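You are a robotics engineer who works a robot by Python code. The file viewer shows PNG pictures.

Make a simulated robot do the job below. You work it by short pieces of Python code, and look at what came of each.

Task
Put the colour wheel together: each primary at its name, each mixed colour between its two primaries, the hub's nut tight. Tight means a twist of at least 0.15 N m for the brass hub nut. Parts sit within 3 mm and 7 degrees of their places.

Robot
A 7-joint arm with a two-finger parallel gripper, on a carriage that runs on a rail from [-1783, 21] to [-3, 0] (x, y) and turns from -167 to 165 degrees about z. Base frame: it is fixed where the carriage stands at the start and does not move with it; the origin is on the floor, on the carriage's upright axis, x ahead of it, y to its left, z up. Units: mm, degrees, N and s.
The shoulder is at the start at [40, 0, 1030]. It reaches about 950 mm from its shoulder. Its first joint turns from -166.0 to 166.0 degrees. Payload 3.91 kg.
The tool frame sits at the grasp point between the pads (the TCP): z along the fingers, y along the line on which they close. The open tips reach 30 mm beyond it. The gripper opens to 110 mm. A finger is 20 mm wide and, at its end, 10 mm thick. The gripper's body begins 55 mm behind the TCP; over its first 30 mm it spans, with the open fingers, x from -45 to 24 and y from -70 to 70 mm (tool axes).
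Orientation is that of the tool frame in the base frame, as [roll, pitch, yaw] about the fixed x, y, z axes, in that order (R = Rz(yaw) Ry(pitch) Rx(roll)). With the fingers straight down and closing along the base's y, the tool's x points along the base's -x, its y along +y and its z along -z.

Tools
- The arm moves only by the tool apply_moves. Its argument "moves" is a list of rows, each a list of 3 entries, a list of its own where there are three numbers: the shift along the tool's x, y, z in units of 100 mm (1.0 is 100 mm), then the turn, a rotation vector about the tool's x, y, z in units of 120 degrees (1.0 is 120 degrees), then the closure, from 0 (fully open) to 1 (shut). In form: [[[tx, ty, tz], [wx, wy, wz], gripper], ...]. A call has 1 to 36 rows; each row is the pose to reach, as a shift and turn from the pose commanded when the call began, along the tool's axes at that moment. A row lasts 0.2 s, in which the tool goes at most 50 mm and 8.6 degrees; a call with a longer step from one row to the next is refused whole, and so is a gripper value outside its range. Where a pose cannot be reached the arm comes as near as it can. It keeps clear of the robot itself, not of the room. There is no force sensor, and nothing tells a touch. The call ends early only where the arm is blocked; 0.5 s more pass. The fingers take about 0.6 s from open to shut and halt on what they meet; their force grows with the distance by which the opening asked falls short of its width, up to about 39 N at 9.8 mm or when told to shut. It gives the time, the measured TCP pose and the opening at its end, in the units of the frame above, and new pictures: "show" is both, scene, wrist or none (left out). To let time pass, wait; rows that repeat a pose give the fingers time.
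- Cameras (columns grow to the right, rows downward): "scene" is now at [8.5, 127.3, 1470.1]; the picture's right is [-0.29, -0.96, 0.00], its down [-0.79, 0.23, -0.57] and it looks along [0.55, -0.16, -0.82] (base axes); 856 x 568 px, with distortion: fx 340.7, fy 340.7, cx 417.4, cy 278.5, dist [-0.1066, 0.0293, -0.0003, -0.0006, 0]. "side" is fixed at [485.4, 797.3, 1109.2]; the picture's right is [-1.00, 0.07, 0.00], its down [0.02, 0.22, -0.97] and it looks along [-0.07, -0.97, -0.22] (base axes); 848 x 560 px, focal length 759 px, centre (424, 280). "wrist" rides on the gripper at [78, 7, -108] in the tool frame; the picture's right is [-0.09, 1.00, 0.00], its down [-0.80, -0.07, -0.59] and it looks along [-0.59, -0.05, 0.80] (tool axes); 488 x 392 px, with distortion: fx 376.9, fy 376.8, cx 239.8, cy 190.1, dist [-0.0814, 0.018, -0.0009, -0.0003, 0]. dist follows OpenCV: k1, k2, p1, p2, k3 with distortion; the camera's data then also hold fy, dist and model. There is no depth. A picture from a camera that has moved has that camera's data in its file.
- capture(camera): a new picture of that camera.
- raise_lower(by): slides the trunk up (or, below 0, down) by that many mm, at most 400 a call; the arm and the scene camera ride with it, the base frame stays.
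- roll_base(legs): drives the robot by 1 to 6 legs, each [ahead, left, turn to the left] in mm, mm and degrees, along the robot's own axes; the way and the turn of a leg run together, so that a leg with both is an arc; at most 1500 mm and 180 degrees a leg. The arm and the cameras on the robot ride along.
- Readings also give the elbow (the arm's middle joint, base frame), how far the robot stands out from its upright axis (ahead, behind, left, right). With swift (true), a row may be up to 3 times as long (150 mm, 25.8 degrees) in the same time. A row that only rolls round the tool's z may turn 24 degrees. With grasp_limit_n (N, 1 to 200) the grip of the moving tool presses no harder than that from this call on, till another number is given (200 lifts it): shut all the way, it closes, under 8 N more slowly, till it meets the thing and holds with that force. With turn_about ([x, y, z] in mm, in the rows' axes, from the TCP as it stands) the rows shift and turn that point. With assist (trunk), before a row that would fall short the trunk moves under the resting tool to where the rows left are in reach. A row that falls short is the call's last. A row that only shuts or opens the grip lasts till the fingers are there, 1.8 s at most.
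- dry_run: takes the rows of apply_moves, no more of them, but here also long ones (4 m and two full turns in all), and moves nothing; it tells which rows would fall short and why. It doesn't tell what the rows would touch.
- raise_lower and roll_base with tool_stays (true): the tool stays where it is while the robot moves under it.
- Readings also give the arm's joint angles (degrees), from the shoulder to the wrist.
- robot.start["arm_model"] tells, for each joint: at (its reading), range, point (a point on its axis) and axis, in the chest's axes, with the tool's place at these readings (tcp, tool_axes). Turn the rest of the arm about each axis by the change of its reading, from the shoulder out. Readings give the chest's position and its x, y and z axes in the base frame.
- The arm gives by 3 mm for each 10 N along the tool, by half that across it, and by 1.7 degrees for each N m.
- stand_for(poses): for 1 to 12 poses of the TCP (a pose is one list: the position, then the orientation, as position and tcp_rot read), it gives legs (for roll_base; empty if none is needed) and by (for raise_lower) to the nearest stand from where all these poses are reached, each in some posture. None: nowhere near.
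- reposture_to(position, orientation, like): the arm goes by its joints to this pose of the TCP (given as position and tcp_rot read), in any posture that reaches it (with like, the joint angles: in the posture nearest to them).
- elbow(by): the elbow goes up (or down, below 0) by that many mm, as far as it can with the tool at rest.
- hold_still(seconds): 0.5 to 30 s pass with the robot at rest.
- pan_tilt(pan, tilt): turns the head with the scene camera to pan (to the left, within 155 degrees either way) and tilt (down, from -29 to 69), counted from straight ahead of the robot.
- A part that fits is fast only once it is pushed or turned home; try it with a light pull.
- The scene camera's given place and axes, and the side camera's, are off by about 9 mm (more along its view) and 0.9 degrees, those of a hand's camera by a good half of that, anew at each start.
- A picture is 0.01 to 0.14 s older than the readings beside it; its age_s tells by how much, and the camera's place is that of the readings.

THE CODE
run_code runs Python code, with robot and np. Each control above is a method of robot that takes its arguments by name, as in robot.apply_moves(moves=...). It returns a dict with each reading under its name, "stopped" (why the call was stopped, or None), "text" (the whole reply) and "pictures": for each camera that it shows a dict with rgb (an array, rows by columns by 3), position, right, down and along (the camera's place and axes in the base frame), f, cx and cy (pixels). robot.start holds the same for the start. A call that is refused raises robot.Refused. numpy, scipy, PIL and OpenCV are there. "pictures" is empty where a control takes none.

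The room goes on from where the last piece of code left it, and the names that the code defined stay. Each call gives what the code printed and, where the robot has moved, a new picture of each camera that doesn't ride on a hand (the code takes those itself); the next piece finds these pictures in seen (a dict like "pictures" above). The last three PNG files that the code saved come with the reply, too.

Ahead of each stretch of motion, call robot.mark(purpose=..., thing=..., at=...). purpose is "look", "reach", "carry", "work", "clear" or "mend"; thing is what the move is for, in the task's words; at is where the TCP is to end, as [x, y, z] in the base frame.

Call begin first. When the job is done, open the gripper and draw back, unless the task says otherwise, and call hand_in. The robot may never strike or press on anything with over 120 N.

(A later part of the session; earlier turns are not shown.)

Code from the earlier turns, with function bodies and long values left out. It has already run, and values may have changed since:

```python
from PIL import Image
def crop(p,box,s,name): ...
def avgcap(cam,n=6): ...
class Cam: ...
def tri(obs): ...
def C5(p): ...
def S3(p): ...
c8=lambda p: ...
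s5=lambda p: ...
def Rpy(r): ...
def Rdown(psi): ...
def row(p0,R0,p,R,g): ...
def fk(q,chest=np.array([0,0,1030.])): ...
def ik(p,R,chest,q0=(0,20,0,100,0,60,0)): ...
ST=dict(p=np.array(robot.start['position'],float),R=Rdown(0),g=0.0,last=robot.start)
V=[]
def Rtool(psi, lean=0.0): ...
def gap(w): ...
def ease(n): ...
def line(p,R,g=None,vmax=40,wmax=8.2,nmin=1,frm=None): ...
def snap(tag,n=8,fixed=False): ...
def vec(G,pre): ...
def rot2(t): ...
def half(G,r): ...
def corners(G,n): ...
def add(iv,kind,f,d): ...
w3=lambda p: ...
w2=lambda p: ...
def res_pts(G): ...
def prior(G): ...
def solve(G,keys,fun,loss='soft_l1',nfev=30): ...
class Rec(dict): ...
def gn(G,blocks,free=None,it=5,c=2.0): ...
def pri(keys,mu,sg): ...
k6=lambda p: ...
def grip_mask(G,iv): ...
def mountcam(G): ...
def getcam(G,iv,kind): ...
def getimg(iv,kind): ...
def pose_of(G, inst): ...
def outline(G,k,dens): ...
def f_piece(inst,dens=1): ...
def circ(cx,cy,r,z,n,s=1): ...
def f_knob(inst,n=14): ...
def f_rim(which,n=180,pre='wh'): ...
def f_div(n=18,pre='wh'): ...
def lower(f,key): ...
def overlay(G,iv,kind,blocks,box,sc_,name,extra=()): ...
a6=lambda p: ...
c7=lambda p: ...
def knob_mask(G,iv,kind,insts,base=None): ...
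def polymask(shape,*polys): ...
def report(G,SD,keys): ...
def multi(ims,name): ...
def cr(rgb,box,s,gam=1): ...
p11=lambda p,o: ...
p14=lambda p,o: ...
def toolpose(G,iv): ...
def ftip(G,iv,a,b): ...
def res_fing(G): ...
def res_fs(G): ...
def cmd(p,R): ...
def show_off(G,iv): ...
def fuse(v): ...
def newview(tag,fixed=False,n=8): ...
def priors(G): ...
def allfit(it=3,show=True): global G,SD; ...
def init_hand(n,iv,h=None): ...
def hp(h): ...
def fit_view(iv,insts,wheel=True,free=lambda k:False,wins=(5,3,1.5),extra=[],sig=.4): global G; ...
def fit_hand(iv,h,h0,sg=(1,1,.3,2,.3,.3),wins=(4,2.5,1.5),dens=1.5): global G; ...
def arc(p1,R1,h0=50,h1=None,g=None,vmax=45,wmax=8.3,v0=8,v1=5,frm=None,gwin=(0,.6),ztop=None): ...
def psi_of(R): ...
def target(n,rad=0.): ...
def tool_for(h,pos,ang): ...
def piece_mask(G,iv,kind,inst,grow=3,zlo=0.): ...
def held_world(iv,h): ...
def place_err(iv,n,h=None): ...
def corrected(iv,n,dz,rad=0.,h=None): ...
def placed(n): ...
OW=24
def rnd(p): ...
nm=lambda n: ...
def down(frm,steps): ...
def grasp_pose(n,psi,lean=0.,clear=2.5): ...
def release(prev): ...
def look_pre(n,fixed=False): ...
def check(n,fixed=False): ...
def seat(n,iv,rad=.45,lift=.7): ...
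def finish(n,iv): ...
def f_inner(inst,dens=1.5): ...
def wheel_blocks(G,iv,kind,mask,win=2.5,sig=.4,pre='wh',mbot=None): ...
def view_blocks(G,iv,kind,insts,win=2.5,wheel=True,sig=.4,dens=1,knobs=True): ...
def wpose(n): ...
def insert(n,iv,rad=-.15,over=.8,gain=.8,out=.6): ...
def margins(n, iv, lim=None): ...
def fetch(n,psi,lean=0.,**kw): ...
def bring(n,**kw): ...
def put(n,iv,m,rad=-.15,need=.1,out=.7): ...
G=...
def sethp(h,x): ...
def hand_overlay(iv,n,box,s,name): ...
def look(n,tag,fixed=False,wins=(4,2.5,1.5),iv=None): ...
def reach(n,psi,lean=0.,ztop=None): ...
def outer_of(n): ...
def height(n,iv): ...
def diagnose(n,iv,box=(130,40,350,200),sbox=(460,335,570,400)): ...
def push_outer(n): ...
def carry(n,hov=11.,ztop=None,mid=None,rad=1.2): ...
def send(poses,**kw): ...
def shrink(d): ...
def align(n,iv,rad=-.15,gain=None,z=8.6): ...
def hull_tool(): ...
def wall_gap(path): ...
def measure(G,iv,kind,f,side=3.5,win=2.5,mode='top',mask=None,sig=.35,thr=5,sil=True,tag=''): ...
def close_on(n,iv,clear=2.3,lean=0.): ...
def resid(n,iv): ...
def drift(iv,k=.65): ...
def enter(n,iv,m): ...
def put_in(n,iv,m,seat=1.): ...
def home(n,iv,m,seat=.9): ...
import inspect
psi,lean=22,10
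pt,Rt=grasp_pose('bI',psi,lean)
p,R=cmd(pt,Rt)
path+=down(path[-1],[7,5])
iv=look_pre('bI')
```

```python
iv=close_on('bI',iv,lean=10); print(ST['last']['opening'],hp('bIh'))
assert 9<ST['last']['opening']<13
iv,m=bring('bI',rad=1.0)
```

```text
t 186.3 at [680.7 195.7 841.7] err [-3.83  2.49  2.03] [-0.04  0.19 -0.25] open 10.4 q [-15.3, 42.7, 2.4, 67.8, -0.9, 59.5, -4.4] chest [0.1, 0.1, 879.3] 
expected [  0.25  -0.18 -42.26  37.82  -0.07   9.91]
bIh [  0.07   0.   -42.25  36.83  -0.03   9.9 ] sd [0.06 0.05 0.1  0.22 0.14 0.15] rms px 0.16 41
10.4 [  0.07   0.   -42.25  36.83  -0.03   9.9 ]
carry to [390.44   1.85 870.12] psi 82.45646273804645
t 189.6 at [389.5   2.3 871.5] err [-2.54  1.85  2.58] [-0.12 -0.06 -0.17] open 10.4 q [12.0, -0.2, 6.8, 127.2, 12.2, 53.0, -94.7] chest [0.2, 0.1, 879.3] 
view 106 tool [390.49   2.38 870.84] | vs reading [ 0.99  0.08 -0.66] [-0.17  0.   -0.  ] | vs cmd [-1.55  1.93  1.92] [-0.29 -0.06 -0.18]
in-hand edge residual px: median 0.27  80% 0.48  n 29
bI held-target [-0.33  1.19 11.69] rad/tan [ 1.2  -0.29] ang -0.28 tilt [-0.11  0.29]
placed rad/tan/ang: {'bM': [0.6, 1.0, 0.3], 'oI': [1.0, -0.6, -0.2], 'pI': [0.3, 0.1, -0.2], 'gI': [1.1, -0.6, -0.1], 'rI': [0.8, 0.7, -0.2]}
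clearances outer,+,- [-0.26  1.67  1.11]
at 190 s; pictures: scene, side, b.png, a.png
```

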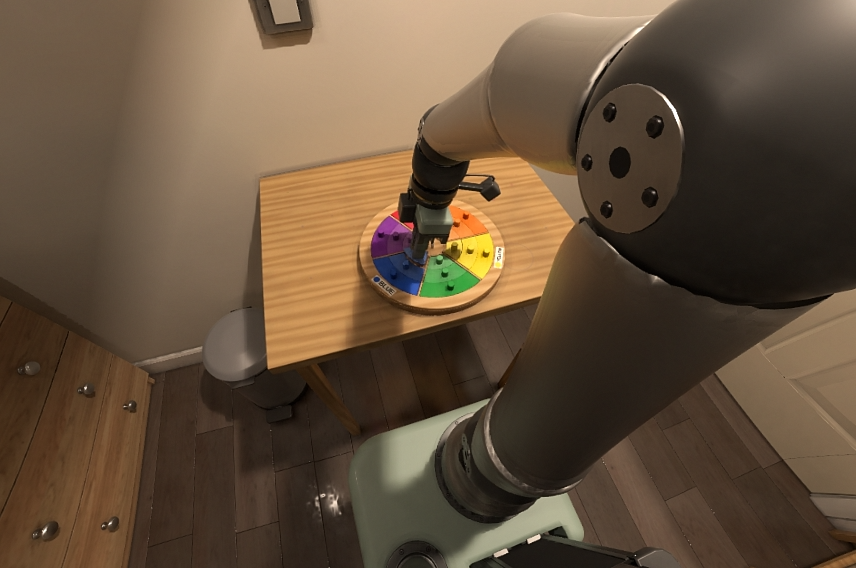

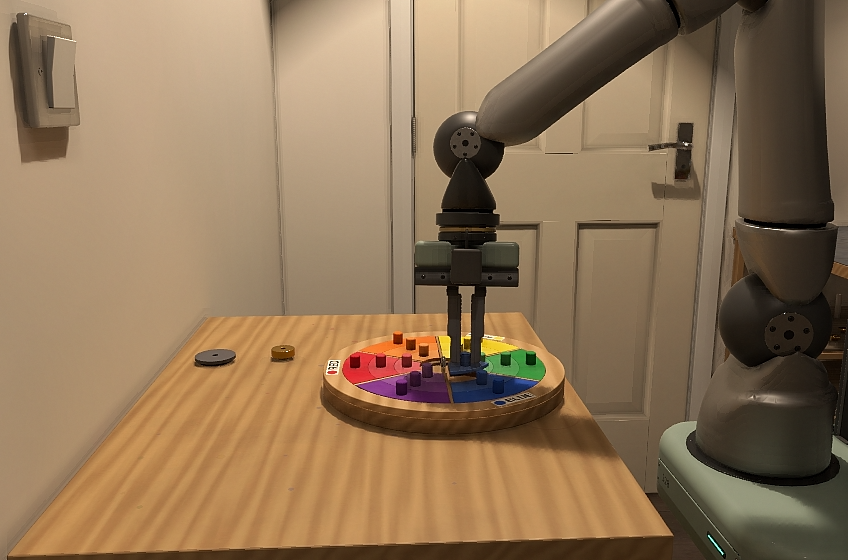

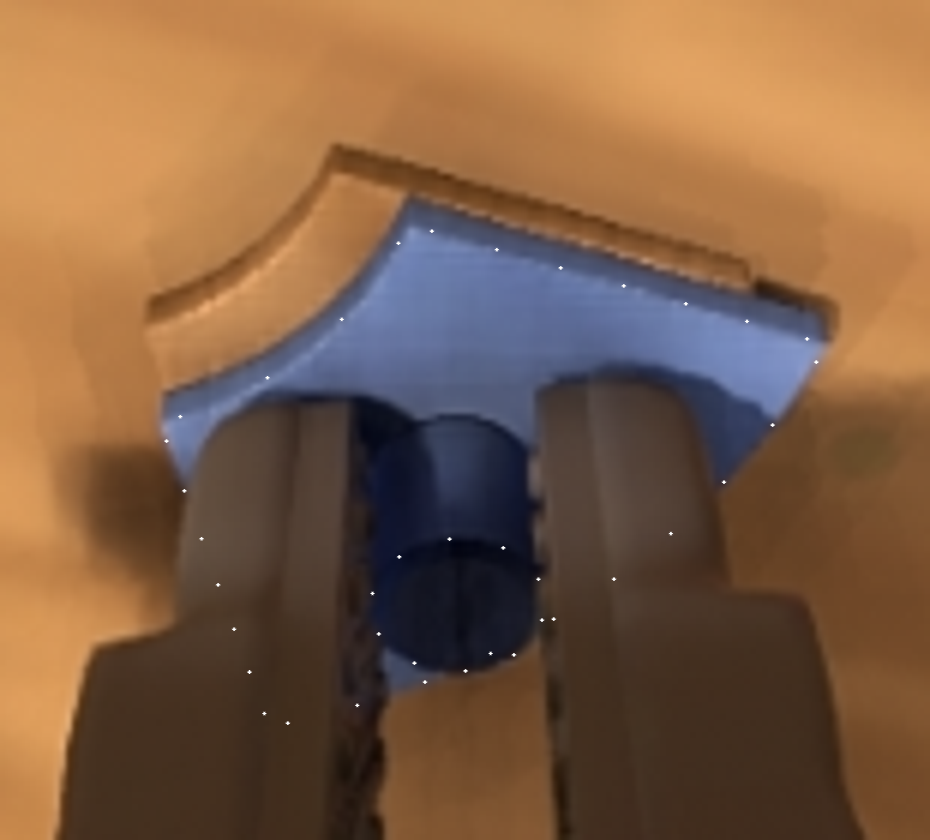

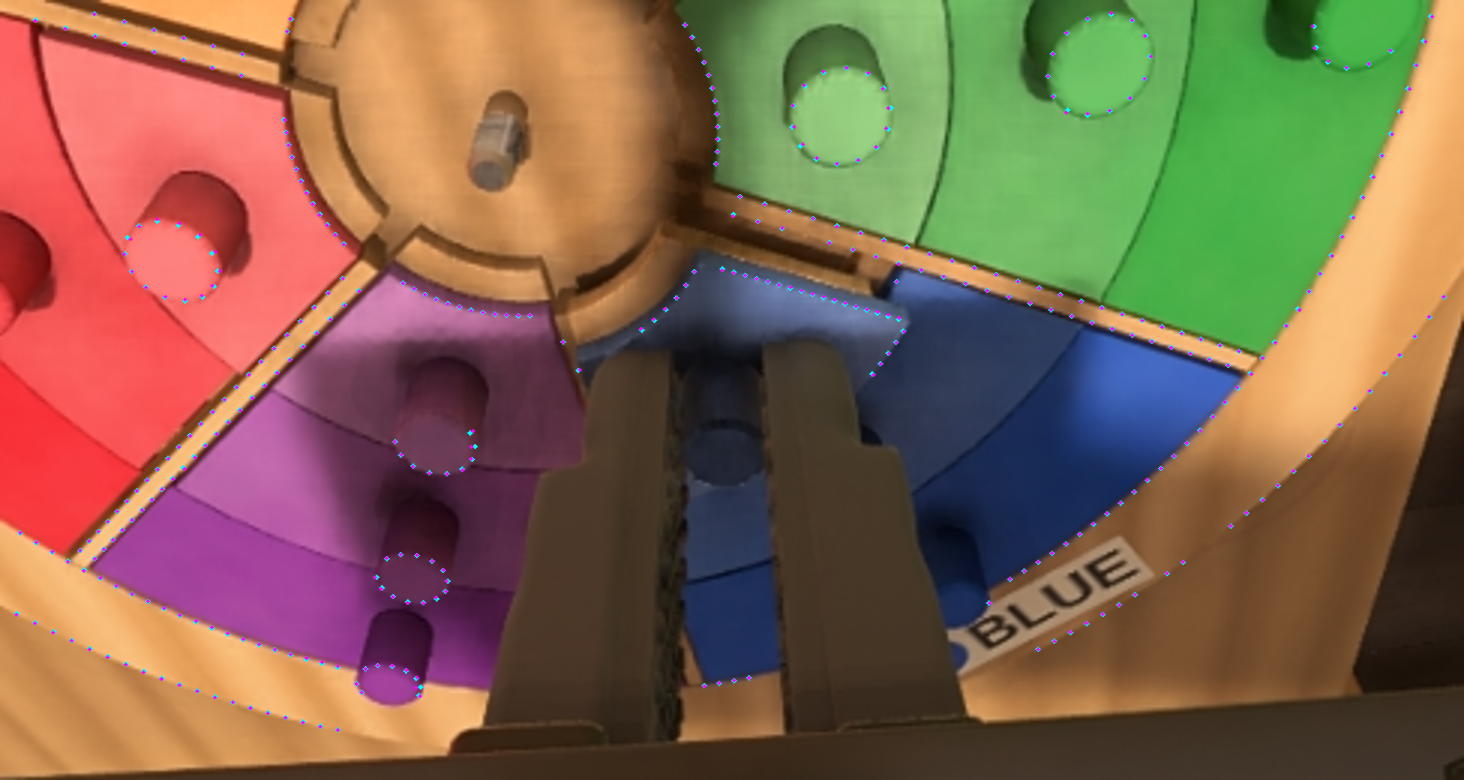

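```python
iv=put_in('bI',iv,m,1.0)
```

```text
expected drift [ 0.44 -0.15]
t 190.6 at [389.6   1.9 864. ] err [-2.11  2.05  1.67] [-0.22 -0.05  0.05] open 10.4 q [12.0, 0.5, 6.7, 127.9, 12.3, 51.8, -95.6] chest [0.1, 0.1, 879.3] 
view 107 tool [390.16   1.67 863.35] | vs reading [ 0.56 -0.23 -0.65] [-0.04 -0.02  0.05] | vs cmd [-1.55  1.82  1.02] [-0.26 -0.07  0.1 ]
in-hand edge residual px: median 0.21  80% 0.33  n 30
bI held-target [-0.7   0.51  4.2 ] rad/tan [0.79 0.37] ang 0.28 tilt [-0.12  0.26]
placed rad/tan/ang: {'oI': [1.1, -0.6, -0.2], 'pI': [0.2, 0.1, -0.1], 'gI': [1.1, -0.4, -0.0], 'rI': [0.8, 0.8, -0.3]}
clearances outer,+,- [0.23 0.84 1.53]
t 191.7 at [389.8   0.6 859.1] err [-1.81  0.22  1.88] [-0.22 -0.05  0.33] open 10.4 q [12.0, 0.9, 6.7, 128.3, 12.4, 51.0, -95.8] chest [-0.0, 0.1, 879.3] 
view 108 tool [390.04   1.6  858.87] | vs reading [ 0.24  1.   -0.23] [-0.01 -0.03  0.05] | vs cmd [-1.57  1.22  1.65] [-0.23 -0.08  0.37]
bI held-target [-0.82  0.46 -0.27] rad/tan [0.8  0.49] ang 0.27 tilt [-0.13  0.23]
height -0.27
at 192 s; pictures: scene, side, a.png
```

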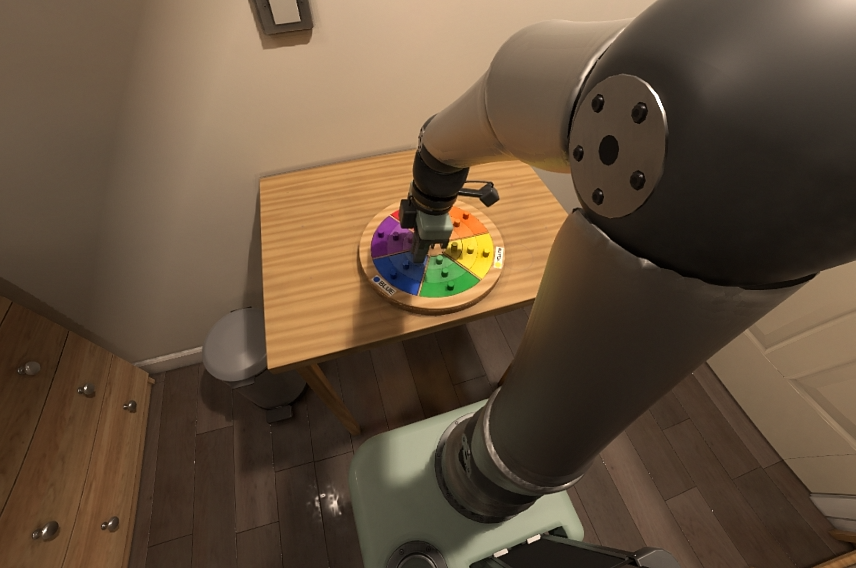

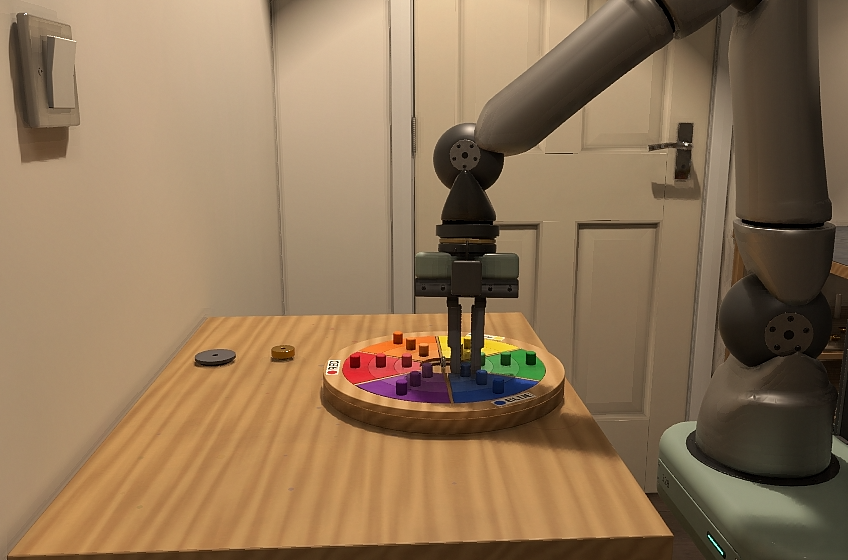

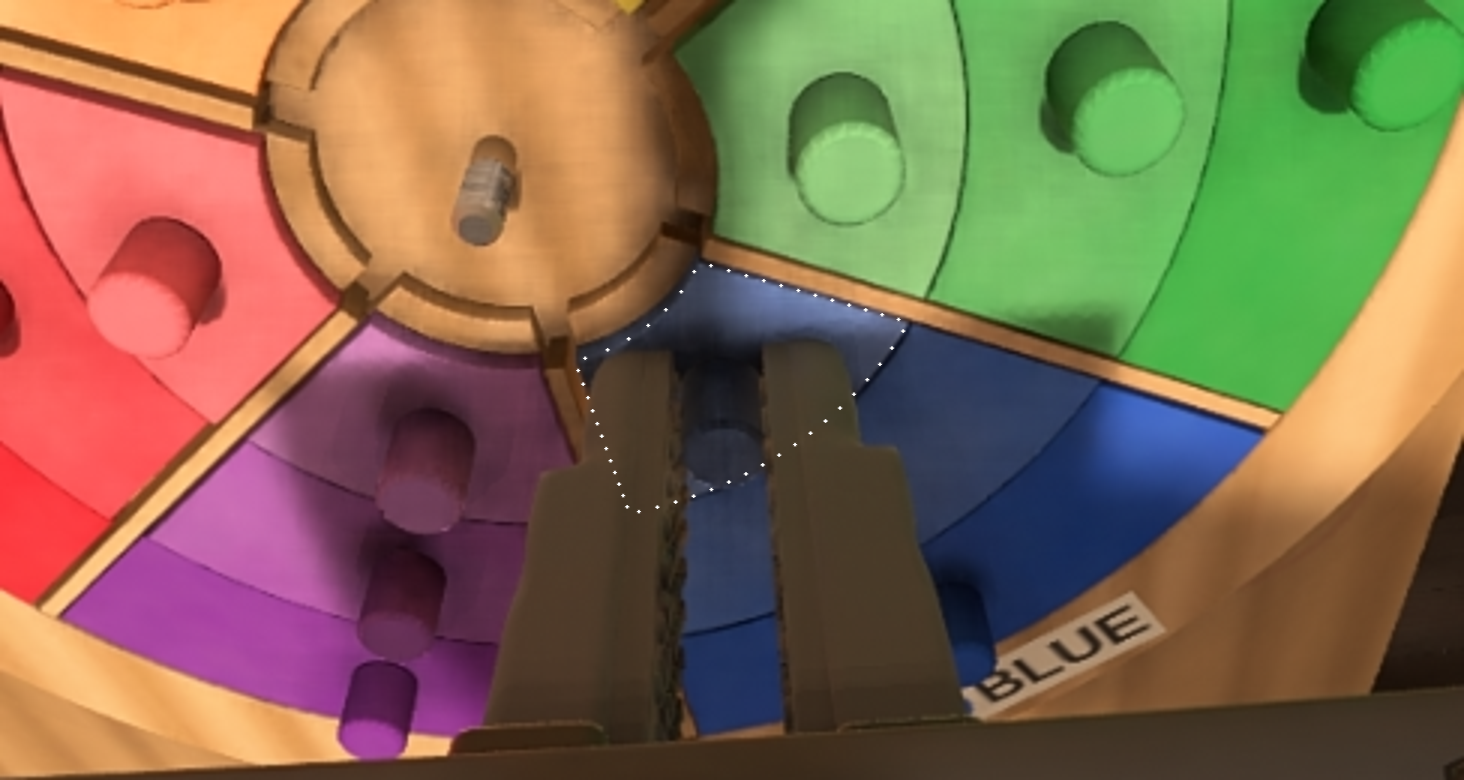

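```python
finish('bI',iv); push_outer('bI')
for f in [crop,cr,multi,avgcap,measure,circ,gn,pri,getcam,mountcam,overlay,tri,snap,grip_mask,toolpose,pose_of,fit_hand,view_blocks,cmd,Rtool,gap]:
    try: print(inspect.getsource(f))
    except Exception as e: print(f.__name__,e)
print([(i,v['tag']) for i,v in enumerate(V)]); print(V[108].keys())
print({k:round(v,2) for k,v in G.items() if k.startswith(('wash','nut','stud','st'))})
```

```text
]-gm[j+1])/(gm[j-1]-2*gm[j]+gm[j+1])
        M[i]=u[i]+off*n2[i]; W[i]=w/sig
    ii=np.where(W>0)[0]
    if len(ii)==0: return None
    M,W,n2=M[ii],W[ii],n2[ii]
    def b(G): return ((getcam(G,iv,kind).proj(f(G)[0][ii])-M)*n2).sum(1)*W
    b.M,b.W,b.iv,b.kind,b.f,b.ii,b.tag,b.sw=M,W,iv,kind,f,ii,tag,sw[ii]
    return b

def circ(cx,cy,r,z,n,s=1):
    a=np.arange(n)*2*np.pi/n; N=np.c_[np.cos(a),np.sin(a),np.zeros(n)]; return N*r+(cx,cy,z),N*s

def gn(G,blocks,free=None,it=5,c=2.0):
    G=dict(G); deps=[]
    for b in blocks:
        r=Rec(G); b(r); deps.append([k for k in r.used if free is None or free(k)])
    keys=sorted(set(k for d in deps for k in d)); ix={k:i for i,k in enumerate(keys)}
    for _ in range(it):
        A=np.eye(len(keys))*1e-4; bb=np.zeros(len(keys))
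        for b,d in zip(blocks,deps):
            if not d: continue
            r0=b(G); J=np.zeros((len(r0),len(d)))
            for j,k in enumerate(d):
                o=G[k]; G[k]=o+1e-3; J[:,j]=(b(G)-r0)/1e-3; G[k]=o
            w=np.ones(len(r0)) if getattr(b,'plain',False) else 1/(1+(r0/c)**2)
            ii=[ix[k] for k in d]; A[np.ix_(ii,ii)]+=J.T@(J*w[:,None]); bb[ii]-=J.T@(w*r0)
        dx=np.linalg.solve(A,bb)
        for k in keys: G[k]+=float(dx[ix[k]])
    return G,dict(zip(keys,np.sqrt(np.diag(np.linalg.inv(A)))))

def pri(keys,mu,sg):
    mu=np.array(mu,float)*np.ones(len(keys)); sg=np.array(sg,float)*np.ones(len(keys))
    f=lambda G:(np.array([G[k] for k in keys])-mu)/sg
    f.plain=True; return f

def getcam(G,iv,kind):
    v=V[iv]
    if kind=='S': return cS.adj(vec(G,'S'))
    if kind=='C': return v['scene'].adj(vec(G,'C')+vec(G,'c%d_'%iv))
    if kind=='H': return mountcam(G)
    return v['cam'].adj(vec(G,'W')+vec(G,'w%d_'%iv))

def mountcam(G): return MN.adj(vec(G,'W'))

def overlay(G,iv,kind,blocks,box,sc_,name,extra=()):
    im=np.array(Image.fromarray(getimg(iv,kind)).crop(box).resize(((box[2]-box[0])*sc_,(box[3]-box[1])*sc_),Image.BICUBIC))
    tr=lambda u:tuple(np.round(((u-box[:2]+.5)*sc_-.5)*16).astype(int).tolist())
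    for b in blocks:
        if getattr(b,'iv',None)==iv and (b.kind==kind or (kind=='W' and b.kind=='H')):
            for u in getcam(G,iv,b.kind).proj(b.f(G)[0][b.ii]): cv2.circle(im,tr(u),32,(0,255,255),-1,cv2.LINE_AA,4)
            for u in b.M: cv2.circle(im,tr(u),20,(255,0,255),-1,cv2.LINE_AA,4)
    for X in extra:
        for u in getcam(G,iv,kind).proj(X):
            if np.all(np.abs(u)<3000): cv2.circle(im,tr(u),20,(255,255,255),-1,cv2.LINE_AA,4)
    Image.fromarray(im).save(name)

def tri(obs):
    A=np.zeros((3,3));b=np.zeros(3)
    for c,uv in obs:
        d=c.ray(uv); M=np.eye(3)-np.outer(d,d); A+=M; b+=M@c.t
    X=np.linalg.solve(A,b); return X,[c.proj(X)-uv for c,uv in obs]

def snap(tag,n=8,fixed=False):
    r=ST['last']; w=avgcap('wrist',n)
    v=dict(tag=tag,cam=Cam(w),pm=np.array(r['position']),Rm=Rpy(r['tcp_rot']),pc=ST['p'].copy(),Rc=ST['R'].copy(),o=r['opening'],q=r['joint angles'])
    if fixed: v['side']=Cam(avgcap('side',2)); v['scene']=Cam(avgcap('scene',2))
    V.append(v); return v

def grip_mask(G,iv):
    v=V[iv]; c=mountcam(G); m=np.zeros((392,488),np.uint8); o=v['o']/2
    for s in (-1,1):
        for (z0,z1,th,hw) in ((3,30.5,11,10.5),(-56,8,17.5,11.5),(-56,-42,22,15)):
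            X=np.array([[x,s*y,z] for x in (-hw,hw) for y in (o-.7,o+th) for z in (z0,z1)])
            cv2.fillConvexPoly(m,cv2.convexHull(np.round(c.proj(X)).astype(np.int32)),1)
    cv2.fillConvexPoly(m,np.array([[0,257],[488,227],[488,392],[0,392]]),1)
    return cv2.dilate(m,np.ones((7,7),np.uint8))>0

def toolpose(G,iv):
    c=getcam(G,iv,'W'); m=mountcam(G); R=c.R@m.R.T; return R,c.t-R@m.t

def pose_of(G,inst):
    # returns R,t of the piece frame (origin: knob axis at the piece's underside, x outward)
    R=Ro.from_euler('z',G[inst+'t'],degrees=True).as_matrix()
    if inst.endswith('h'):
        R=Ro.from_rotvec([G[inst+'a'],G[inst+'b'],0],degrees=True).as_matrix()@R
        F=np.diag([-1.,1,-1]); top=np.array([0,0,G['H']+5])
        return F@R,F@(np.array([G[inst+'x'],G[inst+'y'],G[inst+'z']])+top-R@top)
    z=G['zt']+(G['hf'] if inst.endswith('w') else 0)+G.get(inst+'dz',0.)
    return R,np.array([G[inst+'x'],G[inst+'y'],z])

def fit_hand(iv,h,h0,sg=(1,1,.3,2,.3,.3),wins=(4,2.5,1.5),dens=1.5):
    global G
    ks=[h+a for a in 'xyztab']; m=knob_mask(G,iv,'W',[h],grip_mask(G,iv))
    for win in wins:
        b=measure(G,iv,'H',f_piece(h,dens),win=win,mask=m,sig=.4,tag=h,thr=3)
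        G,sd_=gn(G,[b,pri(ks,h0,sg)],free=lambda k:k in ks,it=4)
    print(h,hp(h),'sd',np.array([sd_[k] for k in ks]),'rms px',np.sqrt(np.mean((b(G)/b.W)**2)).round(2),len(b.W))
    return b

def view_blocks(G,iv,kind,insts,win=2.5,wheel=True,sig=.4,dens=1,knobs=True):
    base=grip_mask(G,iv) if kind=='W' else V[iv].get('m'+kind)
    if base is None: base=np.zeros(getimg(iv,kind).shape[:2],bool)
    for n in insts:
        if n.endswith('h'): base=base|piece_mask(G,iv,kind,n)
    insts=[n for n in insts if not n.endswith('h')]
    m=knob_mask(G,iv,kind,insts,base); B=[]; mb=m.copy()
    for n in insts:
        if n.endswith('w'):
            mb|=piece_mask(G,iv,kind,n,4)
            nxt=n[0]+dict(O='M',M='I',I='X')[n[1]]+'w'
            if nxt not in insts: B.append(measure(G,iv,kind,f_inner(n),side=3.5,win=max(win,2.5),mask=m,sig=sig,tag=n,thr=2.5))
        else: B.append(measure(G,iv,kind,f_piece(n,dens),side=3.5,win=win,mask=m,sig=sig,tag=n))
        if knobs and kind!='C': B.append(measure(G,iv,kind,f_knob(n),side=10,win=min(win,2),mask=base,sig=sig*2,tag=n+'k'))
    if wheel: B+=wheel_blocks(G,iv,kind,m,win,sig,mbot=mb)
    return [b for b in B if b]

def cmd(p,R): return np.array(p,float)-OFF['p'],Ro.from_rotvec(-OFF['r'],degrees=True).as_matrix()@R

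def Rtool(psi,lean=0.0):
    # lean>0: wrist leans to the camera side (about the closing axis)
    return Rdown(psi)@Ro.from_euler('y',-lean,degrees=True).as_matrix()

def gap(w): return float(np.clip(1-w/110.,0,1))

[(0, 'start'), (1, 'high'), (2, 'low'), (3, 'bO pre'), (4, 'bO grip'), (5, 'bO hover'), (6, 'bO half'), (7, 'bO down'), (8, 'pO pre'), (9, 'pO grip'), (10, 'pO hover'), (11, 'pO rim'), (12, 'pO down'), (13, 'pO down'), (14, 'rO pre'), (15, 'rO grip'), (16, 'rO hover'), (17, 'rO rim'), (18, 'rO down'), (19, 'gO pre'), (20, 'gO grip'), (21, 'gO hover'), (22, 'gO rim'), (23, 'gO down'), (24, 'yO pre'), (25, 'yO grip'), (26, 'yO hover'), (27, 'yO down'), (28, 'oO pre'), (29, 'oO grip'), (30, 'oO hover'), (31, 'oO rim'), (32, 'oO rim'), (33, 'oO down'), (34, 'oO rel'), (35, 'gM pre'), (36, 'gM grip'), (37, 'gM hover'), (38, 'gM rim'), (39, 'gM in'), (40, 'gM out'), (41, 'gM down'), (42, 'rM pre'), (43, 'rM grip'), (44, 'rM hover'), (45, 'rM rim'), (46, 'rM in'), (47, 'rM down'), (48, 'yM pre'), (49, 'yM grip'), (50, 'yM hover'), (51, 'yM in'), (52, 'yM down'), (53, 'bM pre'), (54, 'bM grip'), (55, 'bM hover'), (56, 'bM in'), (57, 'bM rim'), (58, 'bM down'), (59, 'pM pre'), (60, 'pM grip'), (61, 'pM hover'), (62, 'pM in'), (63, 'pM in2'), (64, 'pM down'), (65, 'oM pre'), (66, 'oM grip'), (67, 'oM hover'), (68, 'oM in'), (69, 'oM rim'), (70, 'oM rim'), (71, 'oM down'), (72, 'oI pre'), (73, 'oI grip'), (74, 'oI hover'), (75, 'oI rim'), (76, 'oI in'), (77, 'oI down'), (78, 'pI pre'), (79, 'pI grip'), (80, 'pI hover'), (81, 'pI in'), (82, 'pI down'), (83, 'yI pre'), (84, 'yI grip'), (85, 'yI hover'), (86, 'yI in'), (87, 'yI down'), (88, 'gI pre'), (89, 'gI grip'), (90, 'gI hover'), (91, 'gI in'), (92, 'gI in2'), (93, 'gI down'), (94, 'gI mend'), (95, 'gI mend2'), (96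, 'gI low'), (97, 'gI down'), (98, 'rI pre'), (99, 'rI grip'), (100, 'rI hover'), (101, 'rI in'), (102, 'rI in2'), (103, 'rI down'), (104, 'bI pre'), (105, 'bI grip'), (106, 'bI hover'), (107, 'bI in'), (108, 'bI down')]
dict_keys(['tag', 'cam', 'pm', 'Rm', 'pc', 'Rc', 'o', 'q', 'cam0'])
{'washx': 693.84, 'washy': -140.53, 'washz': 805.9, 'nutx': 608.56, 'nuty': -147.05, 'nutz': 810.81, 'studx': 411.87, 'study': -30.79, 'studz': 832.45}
at 192 s; pictures: scene, side
```

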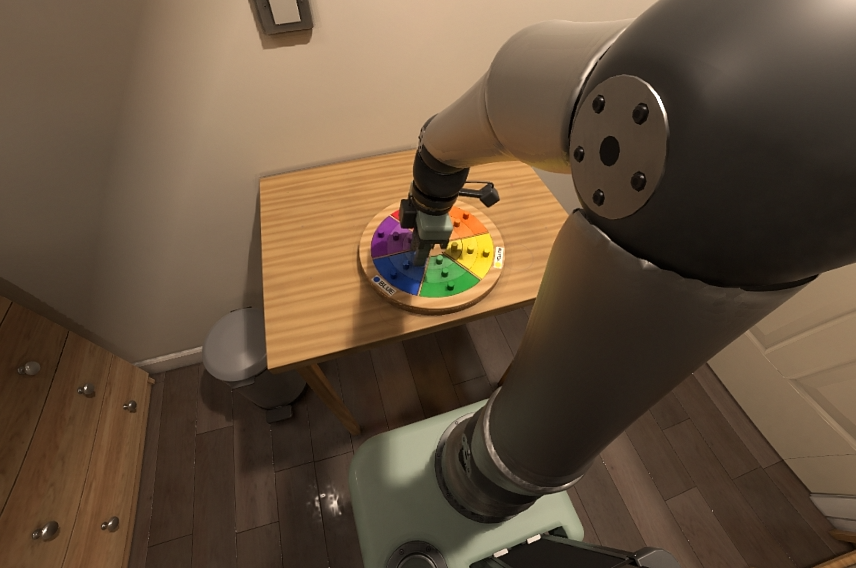

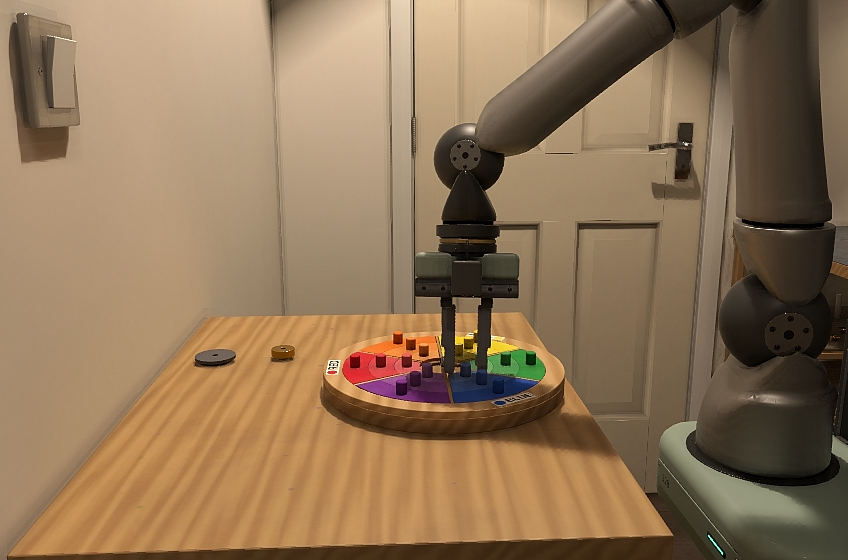

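```python
def sees(X,mrg=25):
    out=[]
    for i in range(1,len(V)):
        try: c=getcam(G,i,'W')
        except Exception as e: continue
        d=(X-c.t)@c.R[:,2]
        if d<30: continue
        u=c.proj(np.array([X]))[0]
        if mrg<u[0]<488-mrg and mrg<u[1]<240 and np.linalg.norm(X-c.t)<1.5*d and not grip_mask(G,i)[int(u[1]),int(u[0])]: out.append((i,u.round().tolist(),round(d)))
    return out
print('wash',sees(np.array([693.8,-140.5,806]),5)); print('nut',sees(np.array([608.6,-147,811]),5)); print('stud',sees(np.array([411.9,-30,828])))
```

```text
wash [(35, [46.0, 236.0], 193), (36, [47.0, 235.0], 193), (78, [456.0, 106.0], 150), (79, [457.0, 106.0], 150)]
nut [(1, [262.0, 195.0], 452), (16, [31.0, 232.0], 223), (17, [25.0, 235.0], 220), (35, [46.0, 91.0], 141), (36, [48.0, 90.0], 141), (72, [454.0, 225.0], 181), (73, [454.0, 226.0], 180)]
stud [(1, [458.0, 102.0], 362), (44, [349.0, 206.0], 189), (45, [348.0, 212.0], 190), (46, [346.0, 214.0], 187), (100, [237.0, 28.0], 137), (102, [237.0, 29.0], 133), (103, [234.0, 29.0], 129), (106, [165.0, 49.0], 140), (107, [163.0, 59.0], 135), (108, [161.0, 66.0], 132)]
at 192 s; pictures: none, as the robot has not moved
```

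```python
def zoom(iv,X,half,s,kind='W',gam=.8):
    u=getcam(G,iv,kind).proj(np.array([X],float))[0].round().astype(int)
    return cr(getimg(iv,kind),(u[0]-half,u[1]-half,u[0]+half,u[1]+half),s,gam)
Xw,Xn,Xs=[693.8,-140.5,806],[608.6,-147,808],[411.9,-30,827]
multi([zoom(78,Xw,80,4),zoom(35,Xw,64,5),zoom(1,Xw,40,8)],'a.png')
multi([zoom(35,Xn,60,6),zoom(72,Xn,45,8)],'b.png')
multi([zoom(108,Xs,28,16),zoom(103,Xs,28,16)],'c.png')
```

```text
at 192 s; pictures: a.png, b.png, c.png
```

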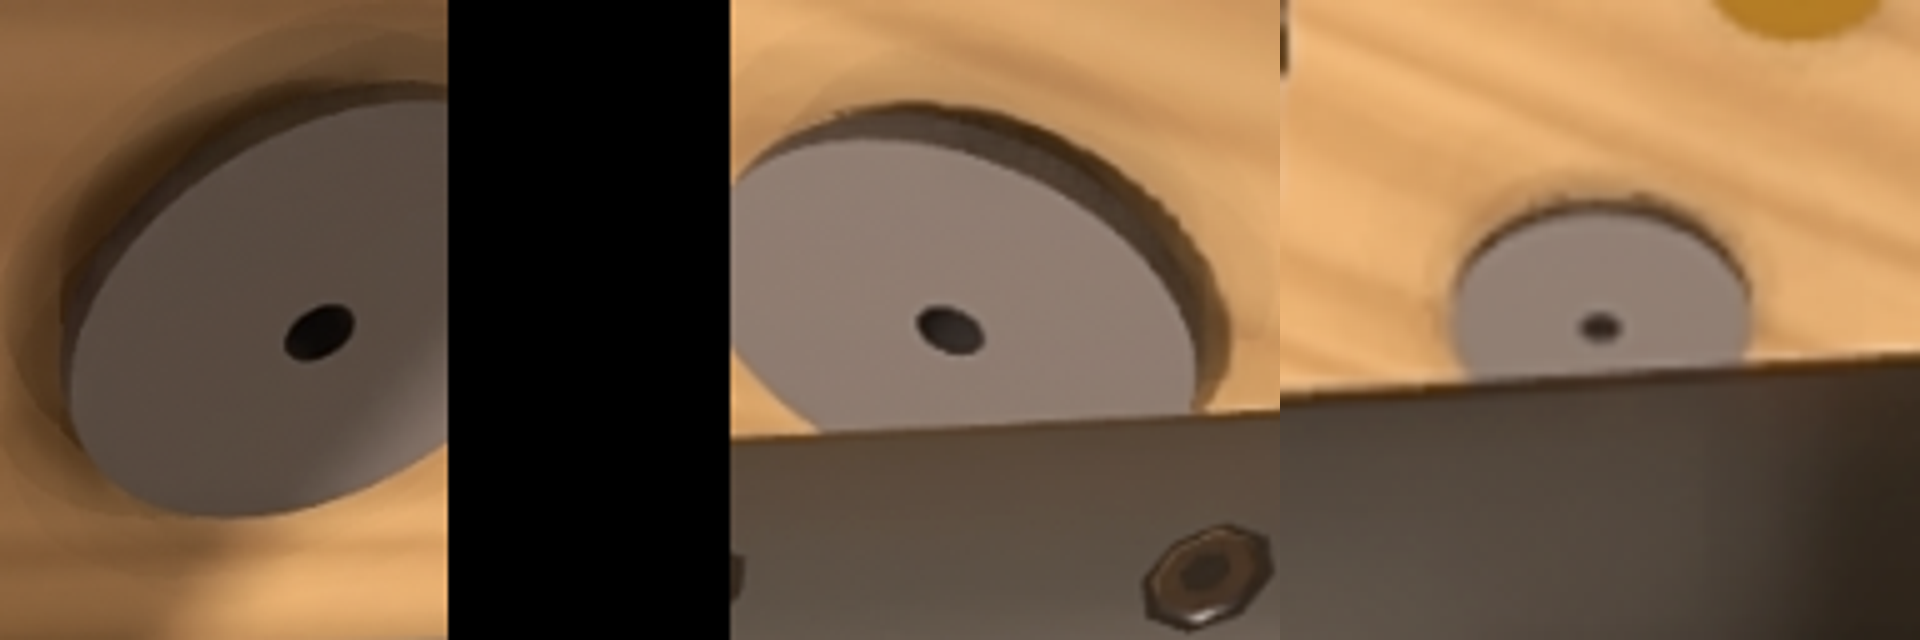

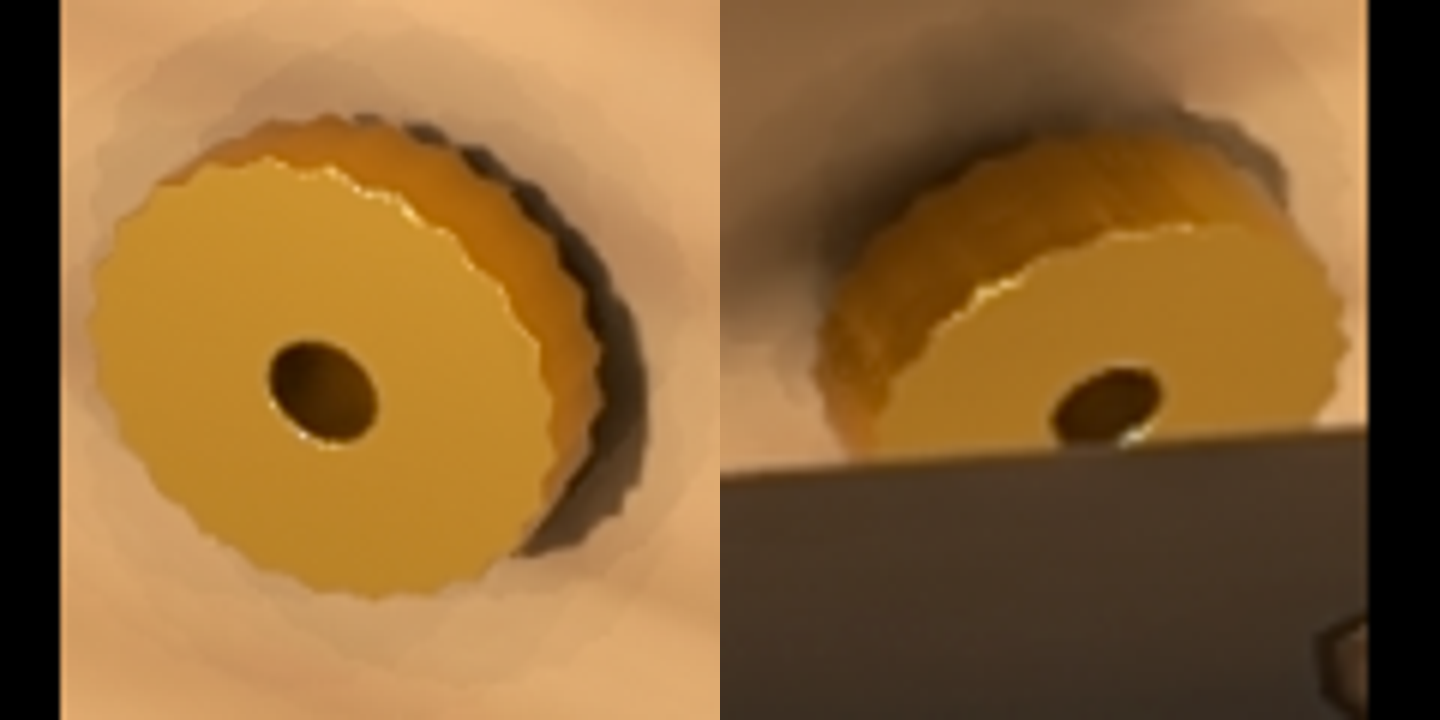

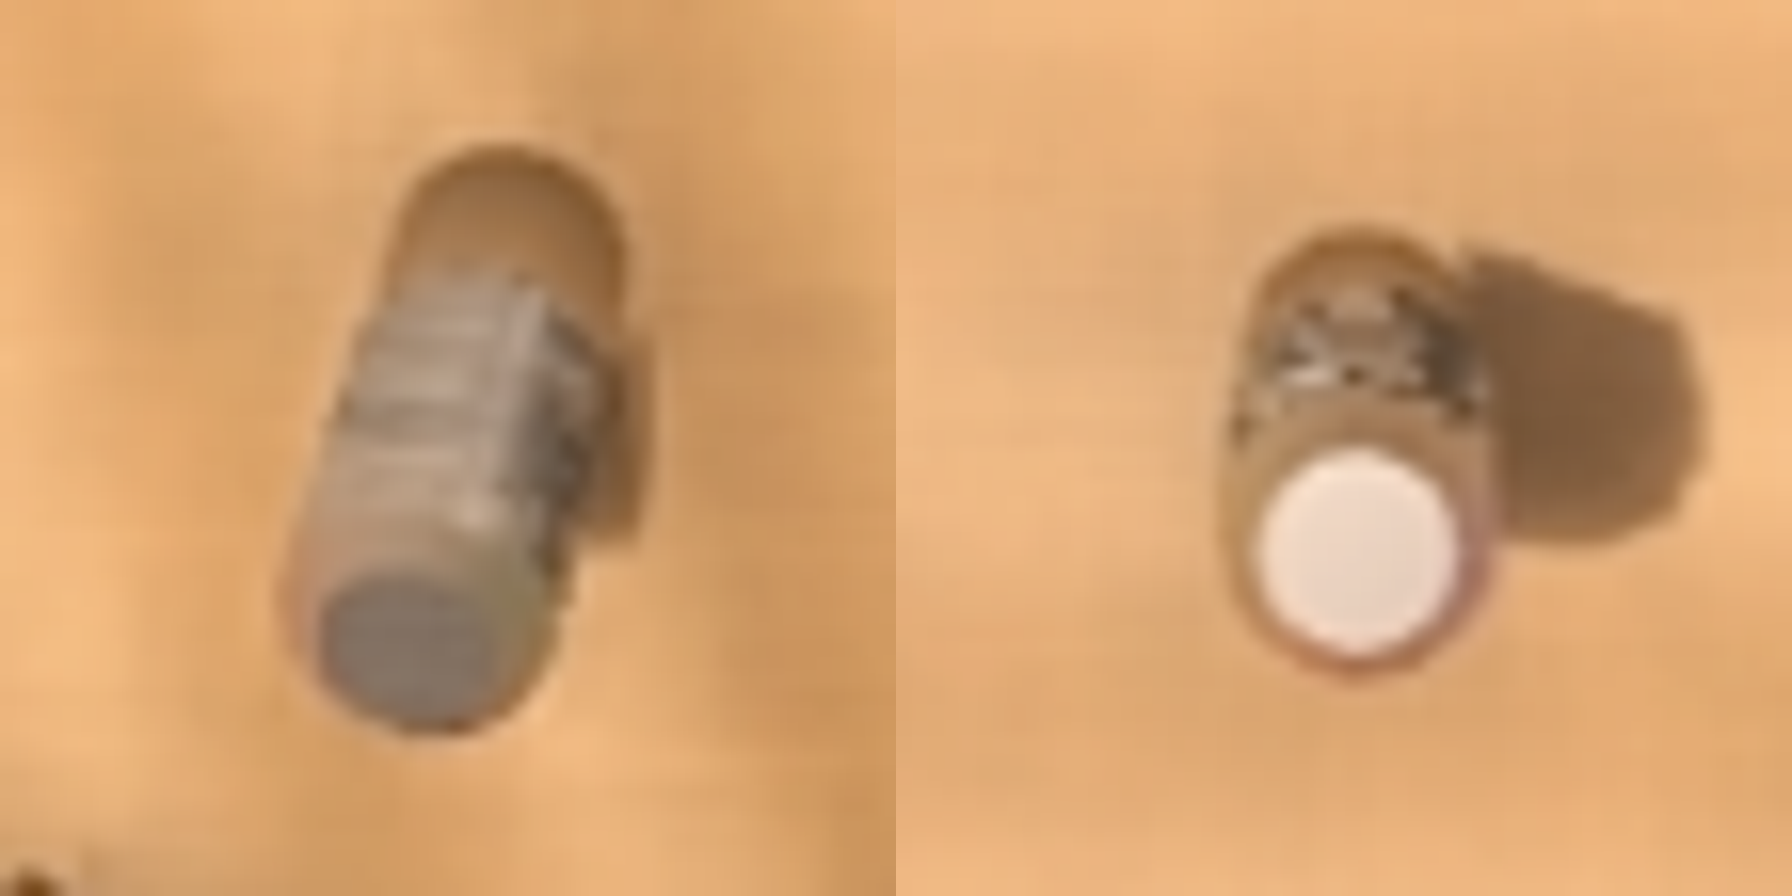

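```python
G.update(washR=26.,washr=3.6,washz=807.,nutR=14.6,nutr=3.2,studR=2.3,studx=411.87,study=-30.07,studz=835.4)
fW=lambda G:circ(G['washx'],G['washy'],G['washR'],G['washz'],90)
fWh=lambda G:circ(G['washx'],G['washy'],G['washr'],G['washz'],24,-1)
fN=lambda G:circ(G['nutx'],G['nuty'],G['nutR'],G['nutz'],90)
fNh=lambda G:circ(G['nutx'],G['nuty'],G['nutr'],G['nutz'],24,-1)
fS=lambda G:circ(G['studx'],G['study'],G['studR'],G['studz'],24)
for win in (5,3,2,1.5):
    B=[]
    for i in (1,35,78):
        B+=[measure(G,i,'W',fW,win=win,mode='any',mask=grip_mask(G,i),thr=2.5),measure(G,i,'W',fWh,win=min(win,3),mode='any',mask=grip_mask(G,i))]
    for i in (1,16,35,72):
        B+=[measure(G,i,'W',fN,win=win,mode='any',mask=grip_mask(G,i),thr=2.5,sig=.7),measure(G,i,'W',fNh,win=min(win,3),mode='any',mask=grip_mask(G,i))]
    for i in (100,102,103,106,107,108):
        B+=[measure(G,i,'W',fS,win=1.5,mode='any',mask=grip_mask(G,i),thr=2.5)]
    B=[b for b in B if b]
    G,sd=gn(G,B,free=lambda k:k.startswith(('wash','nut','stud')))
print({k:(round(G[k],2),round(sd[k],2)) for k in sd})
for b in B: print(b.iv,len(b.W),np.sqrt(np.mean((b(G)/b.W)**2)).round(2),end=' | ')
def zo(iv,X,half,s,B,extra=(),kind='W'):
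    u=getcam(G,iv,kind).proj(np.array([X],float))[0].round().astype(int)
    overlay(G,iv,kind,B,(u[0]-half,u[1]-half,u[0]+half,u[1]+half),s,'t.png',extra); return Image.open('t.png').copy()
multi([zo(78,Xw,80,4,B),zo(35,Xw,64,5,B),zo(1,Xw,40,8,B)],'a.png')
multi([zo(35,Xn,60,6,B),zo(72,Xn,45,8,B)],'b.png')
multi([zo(108,Xs,28,16,B),zo(103,Xs,28,16,B)],'c.png')
```

```text
{'nutR': (14.74, np.float64(0.03)), 'nutr': (3.33, np.float64(0.02)), 'nutx': (609.24, np.float64(0.06)), 'nuty': (-147.56, np.float64(0.04)), 'nutz': (812.11, np.float64(0.08)), 'studR': (1.98, np.float64(0.01)), 'studx': (411.87, np.float64(0.02)), 'study': (-29.91, np.float64(0.02)), 'studz': (835.55, np.float64(0.06)), 'washR': (25.3, np.float64(0.02)), 'washr': (3.46, np.float64(0.03)), 'washx': (694.35, np.float64(0.05)), 'washy': (-141.2, np.float64(0.03)), 'washz': (807.33, np.float64(0.05))}
1 41 0.46 | 35 34 0.18 | 35 24 0.12 | 78 58 0.17 | 78 24 0.09 | 1 90 0.36 | 1 24 0.35 | 16 87 0.36 | 16 24 0.34 | 35 90 0.59 | 35 24 0.21 | 72 30 0.73 | 72 8 0.7 | 100 24 0.07 | 102 24 0.11 | 103 24 0.09 | 106 23 0.53 | 107 22 0.38 | 108 23 0.39 |
at 192 s; pictures: b.png, t.png, c.png
```

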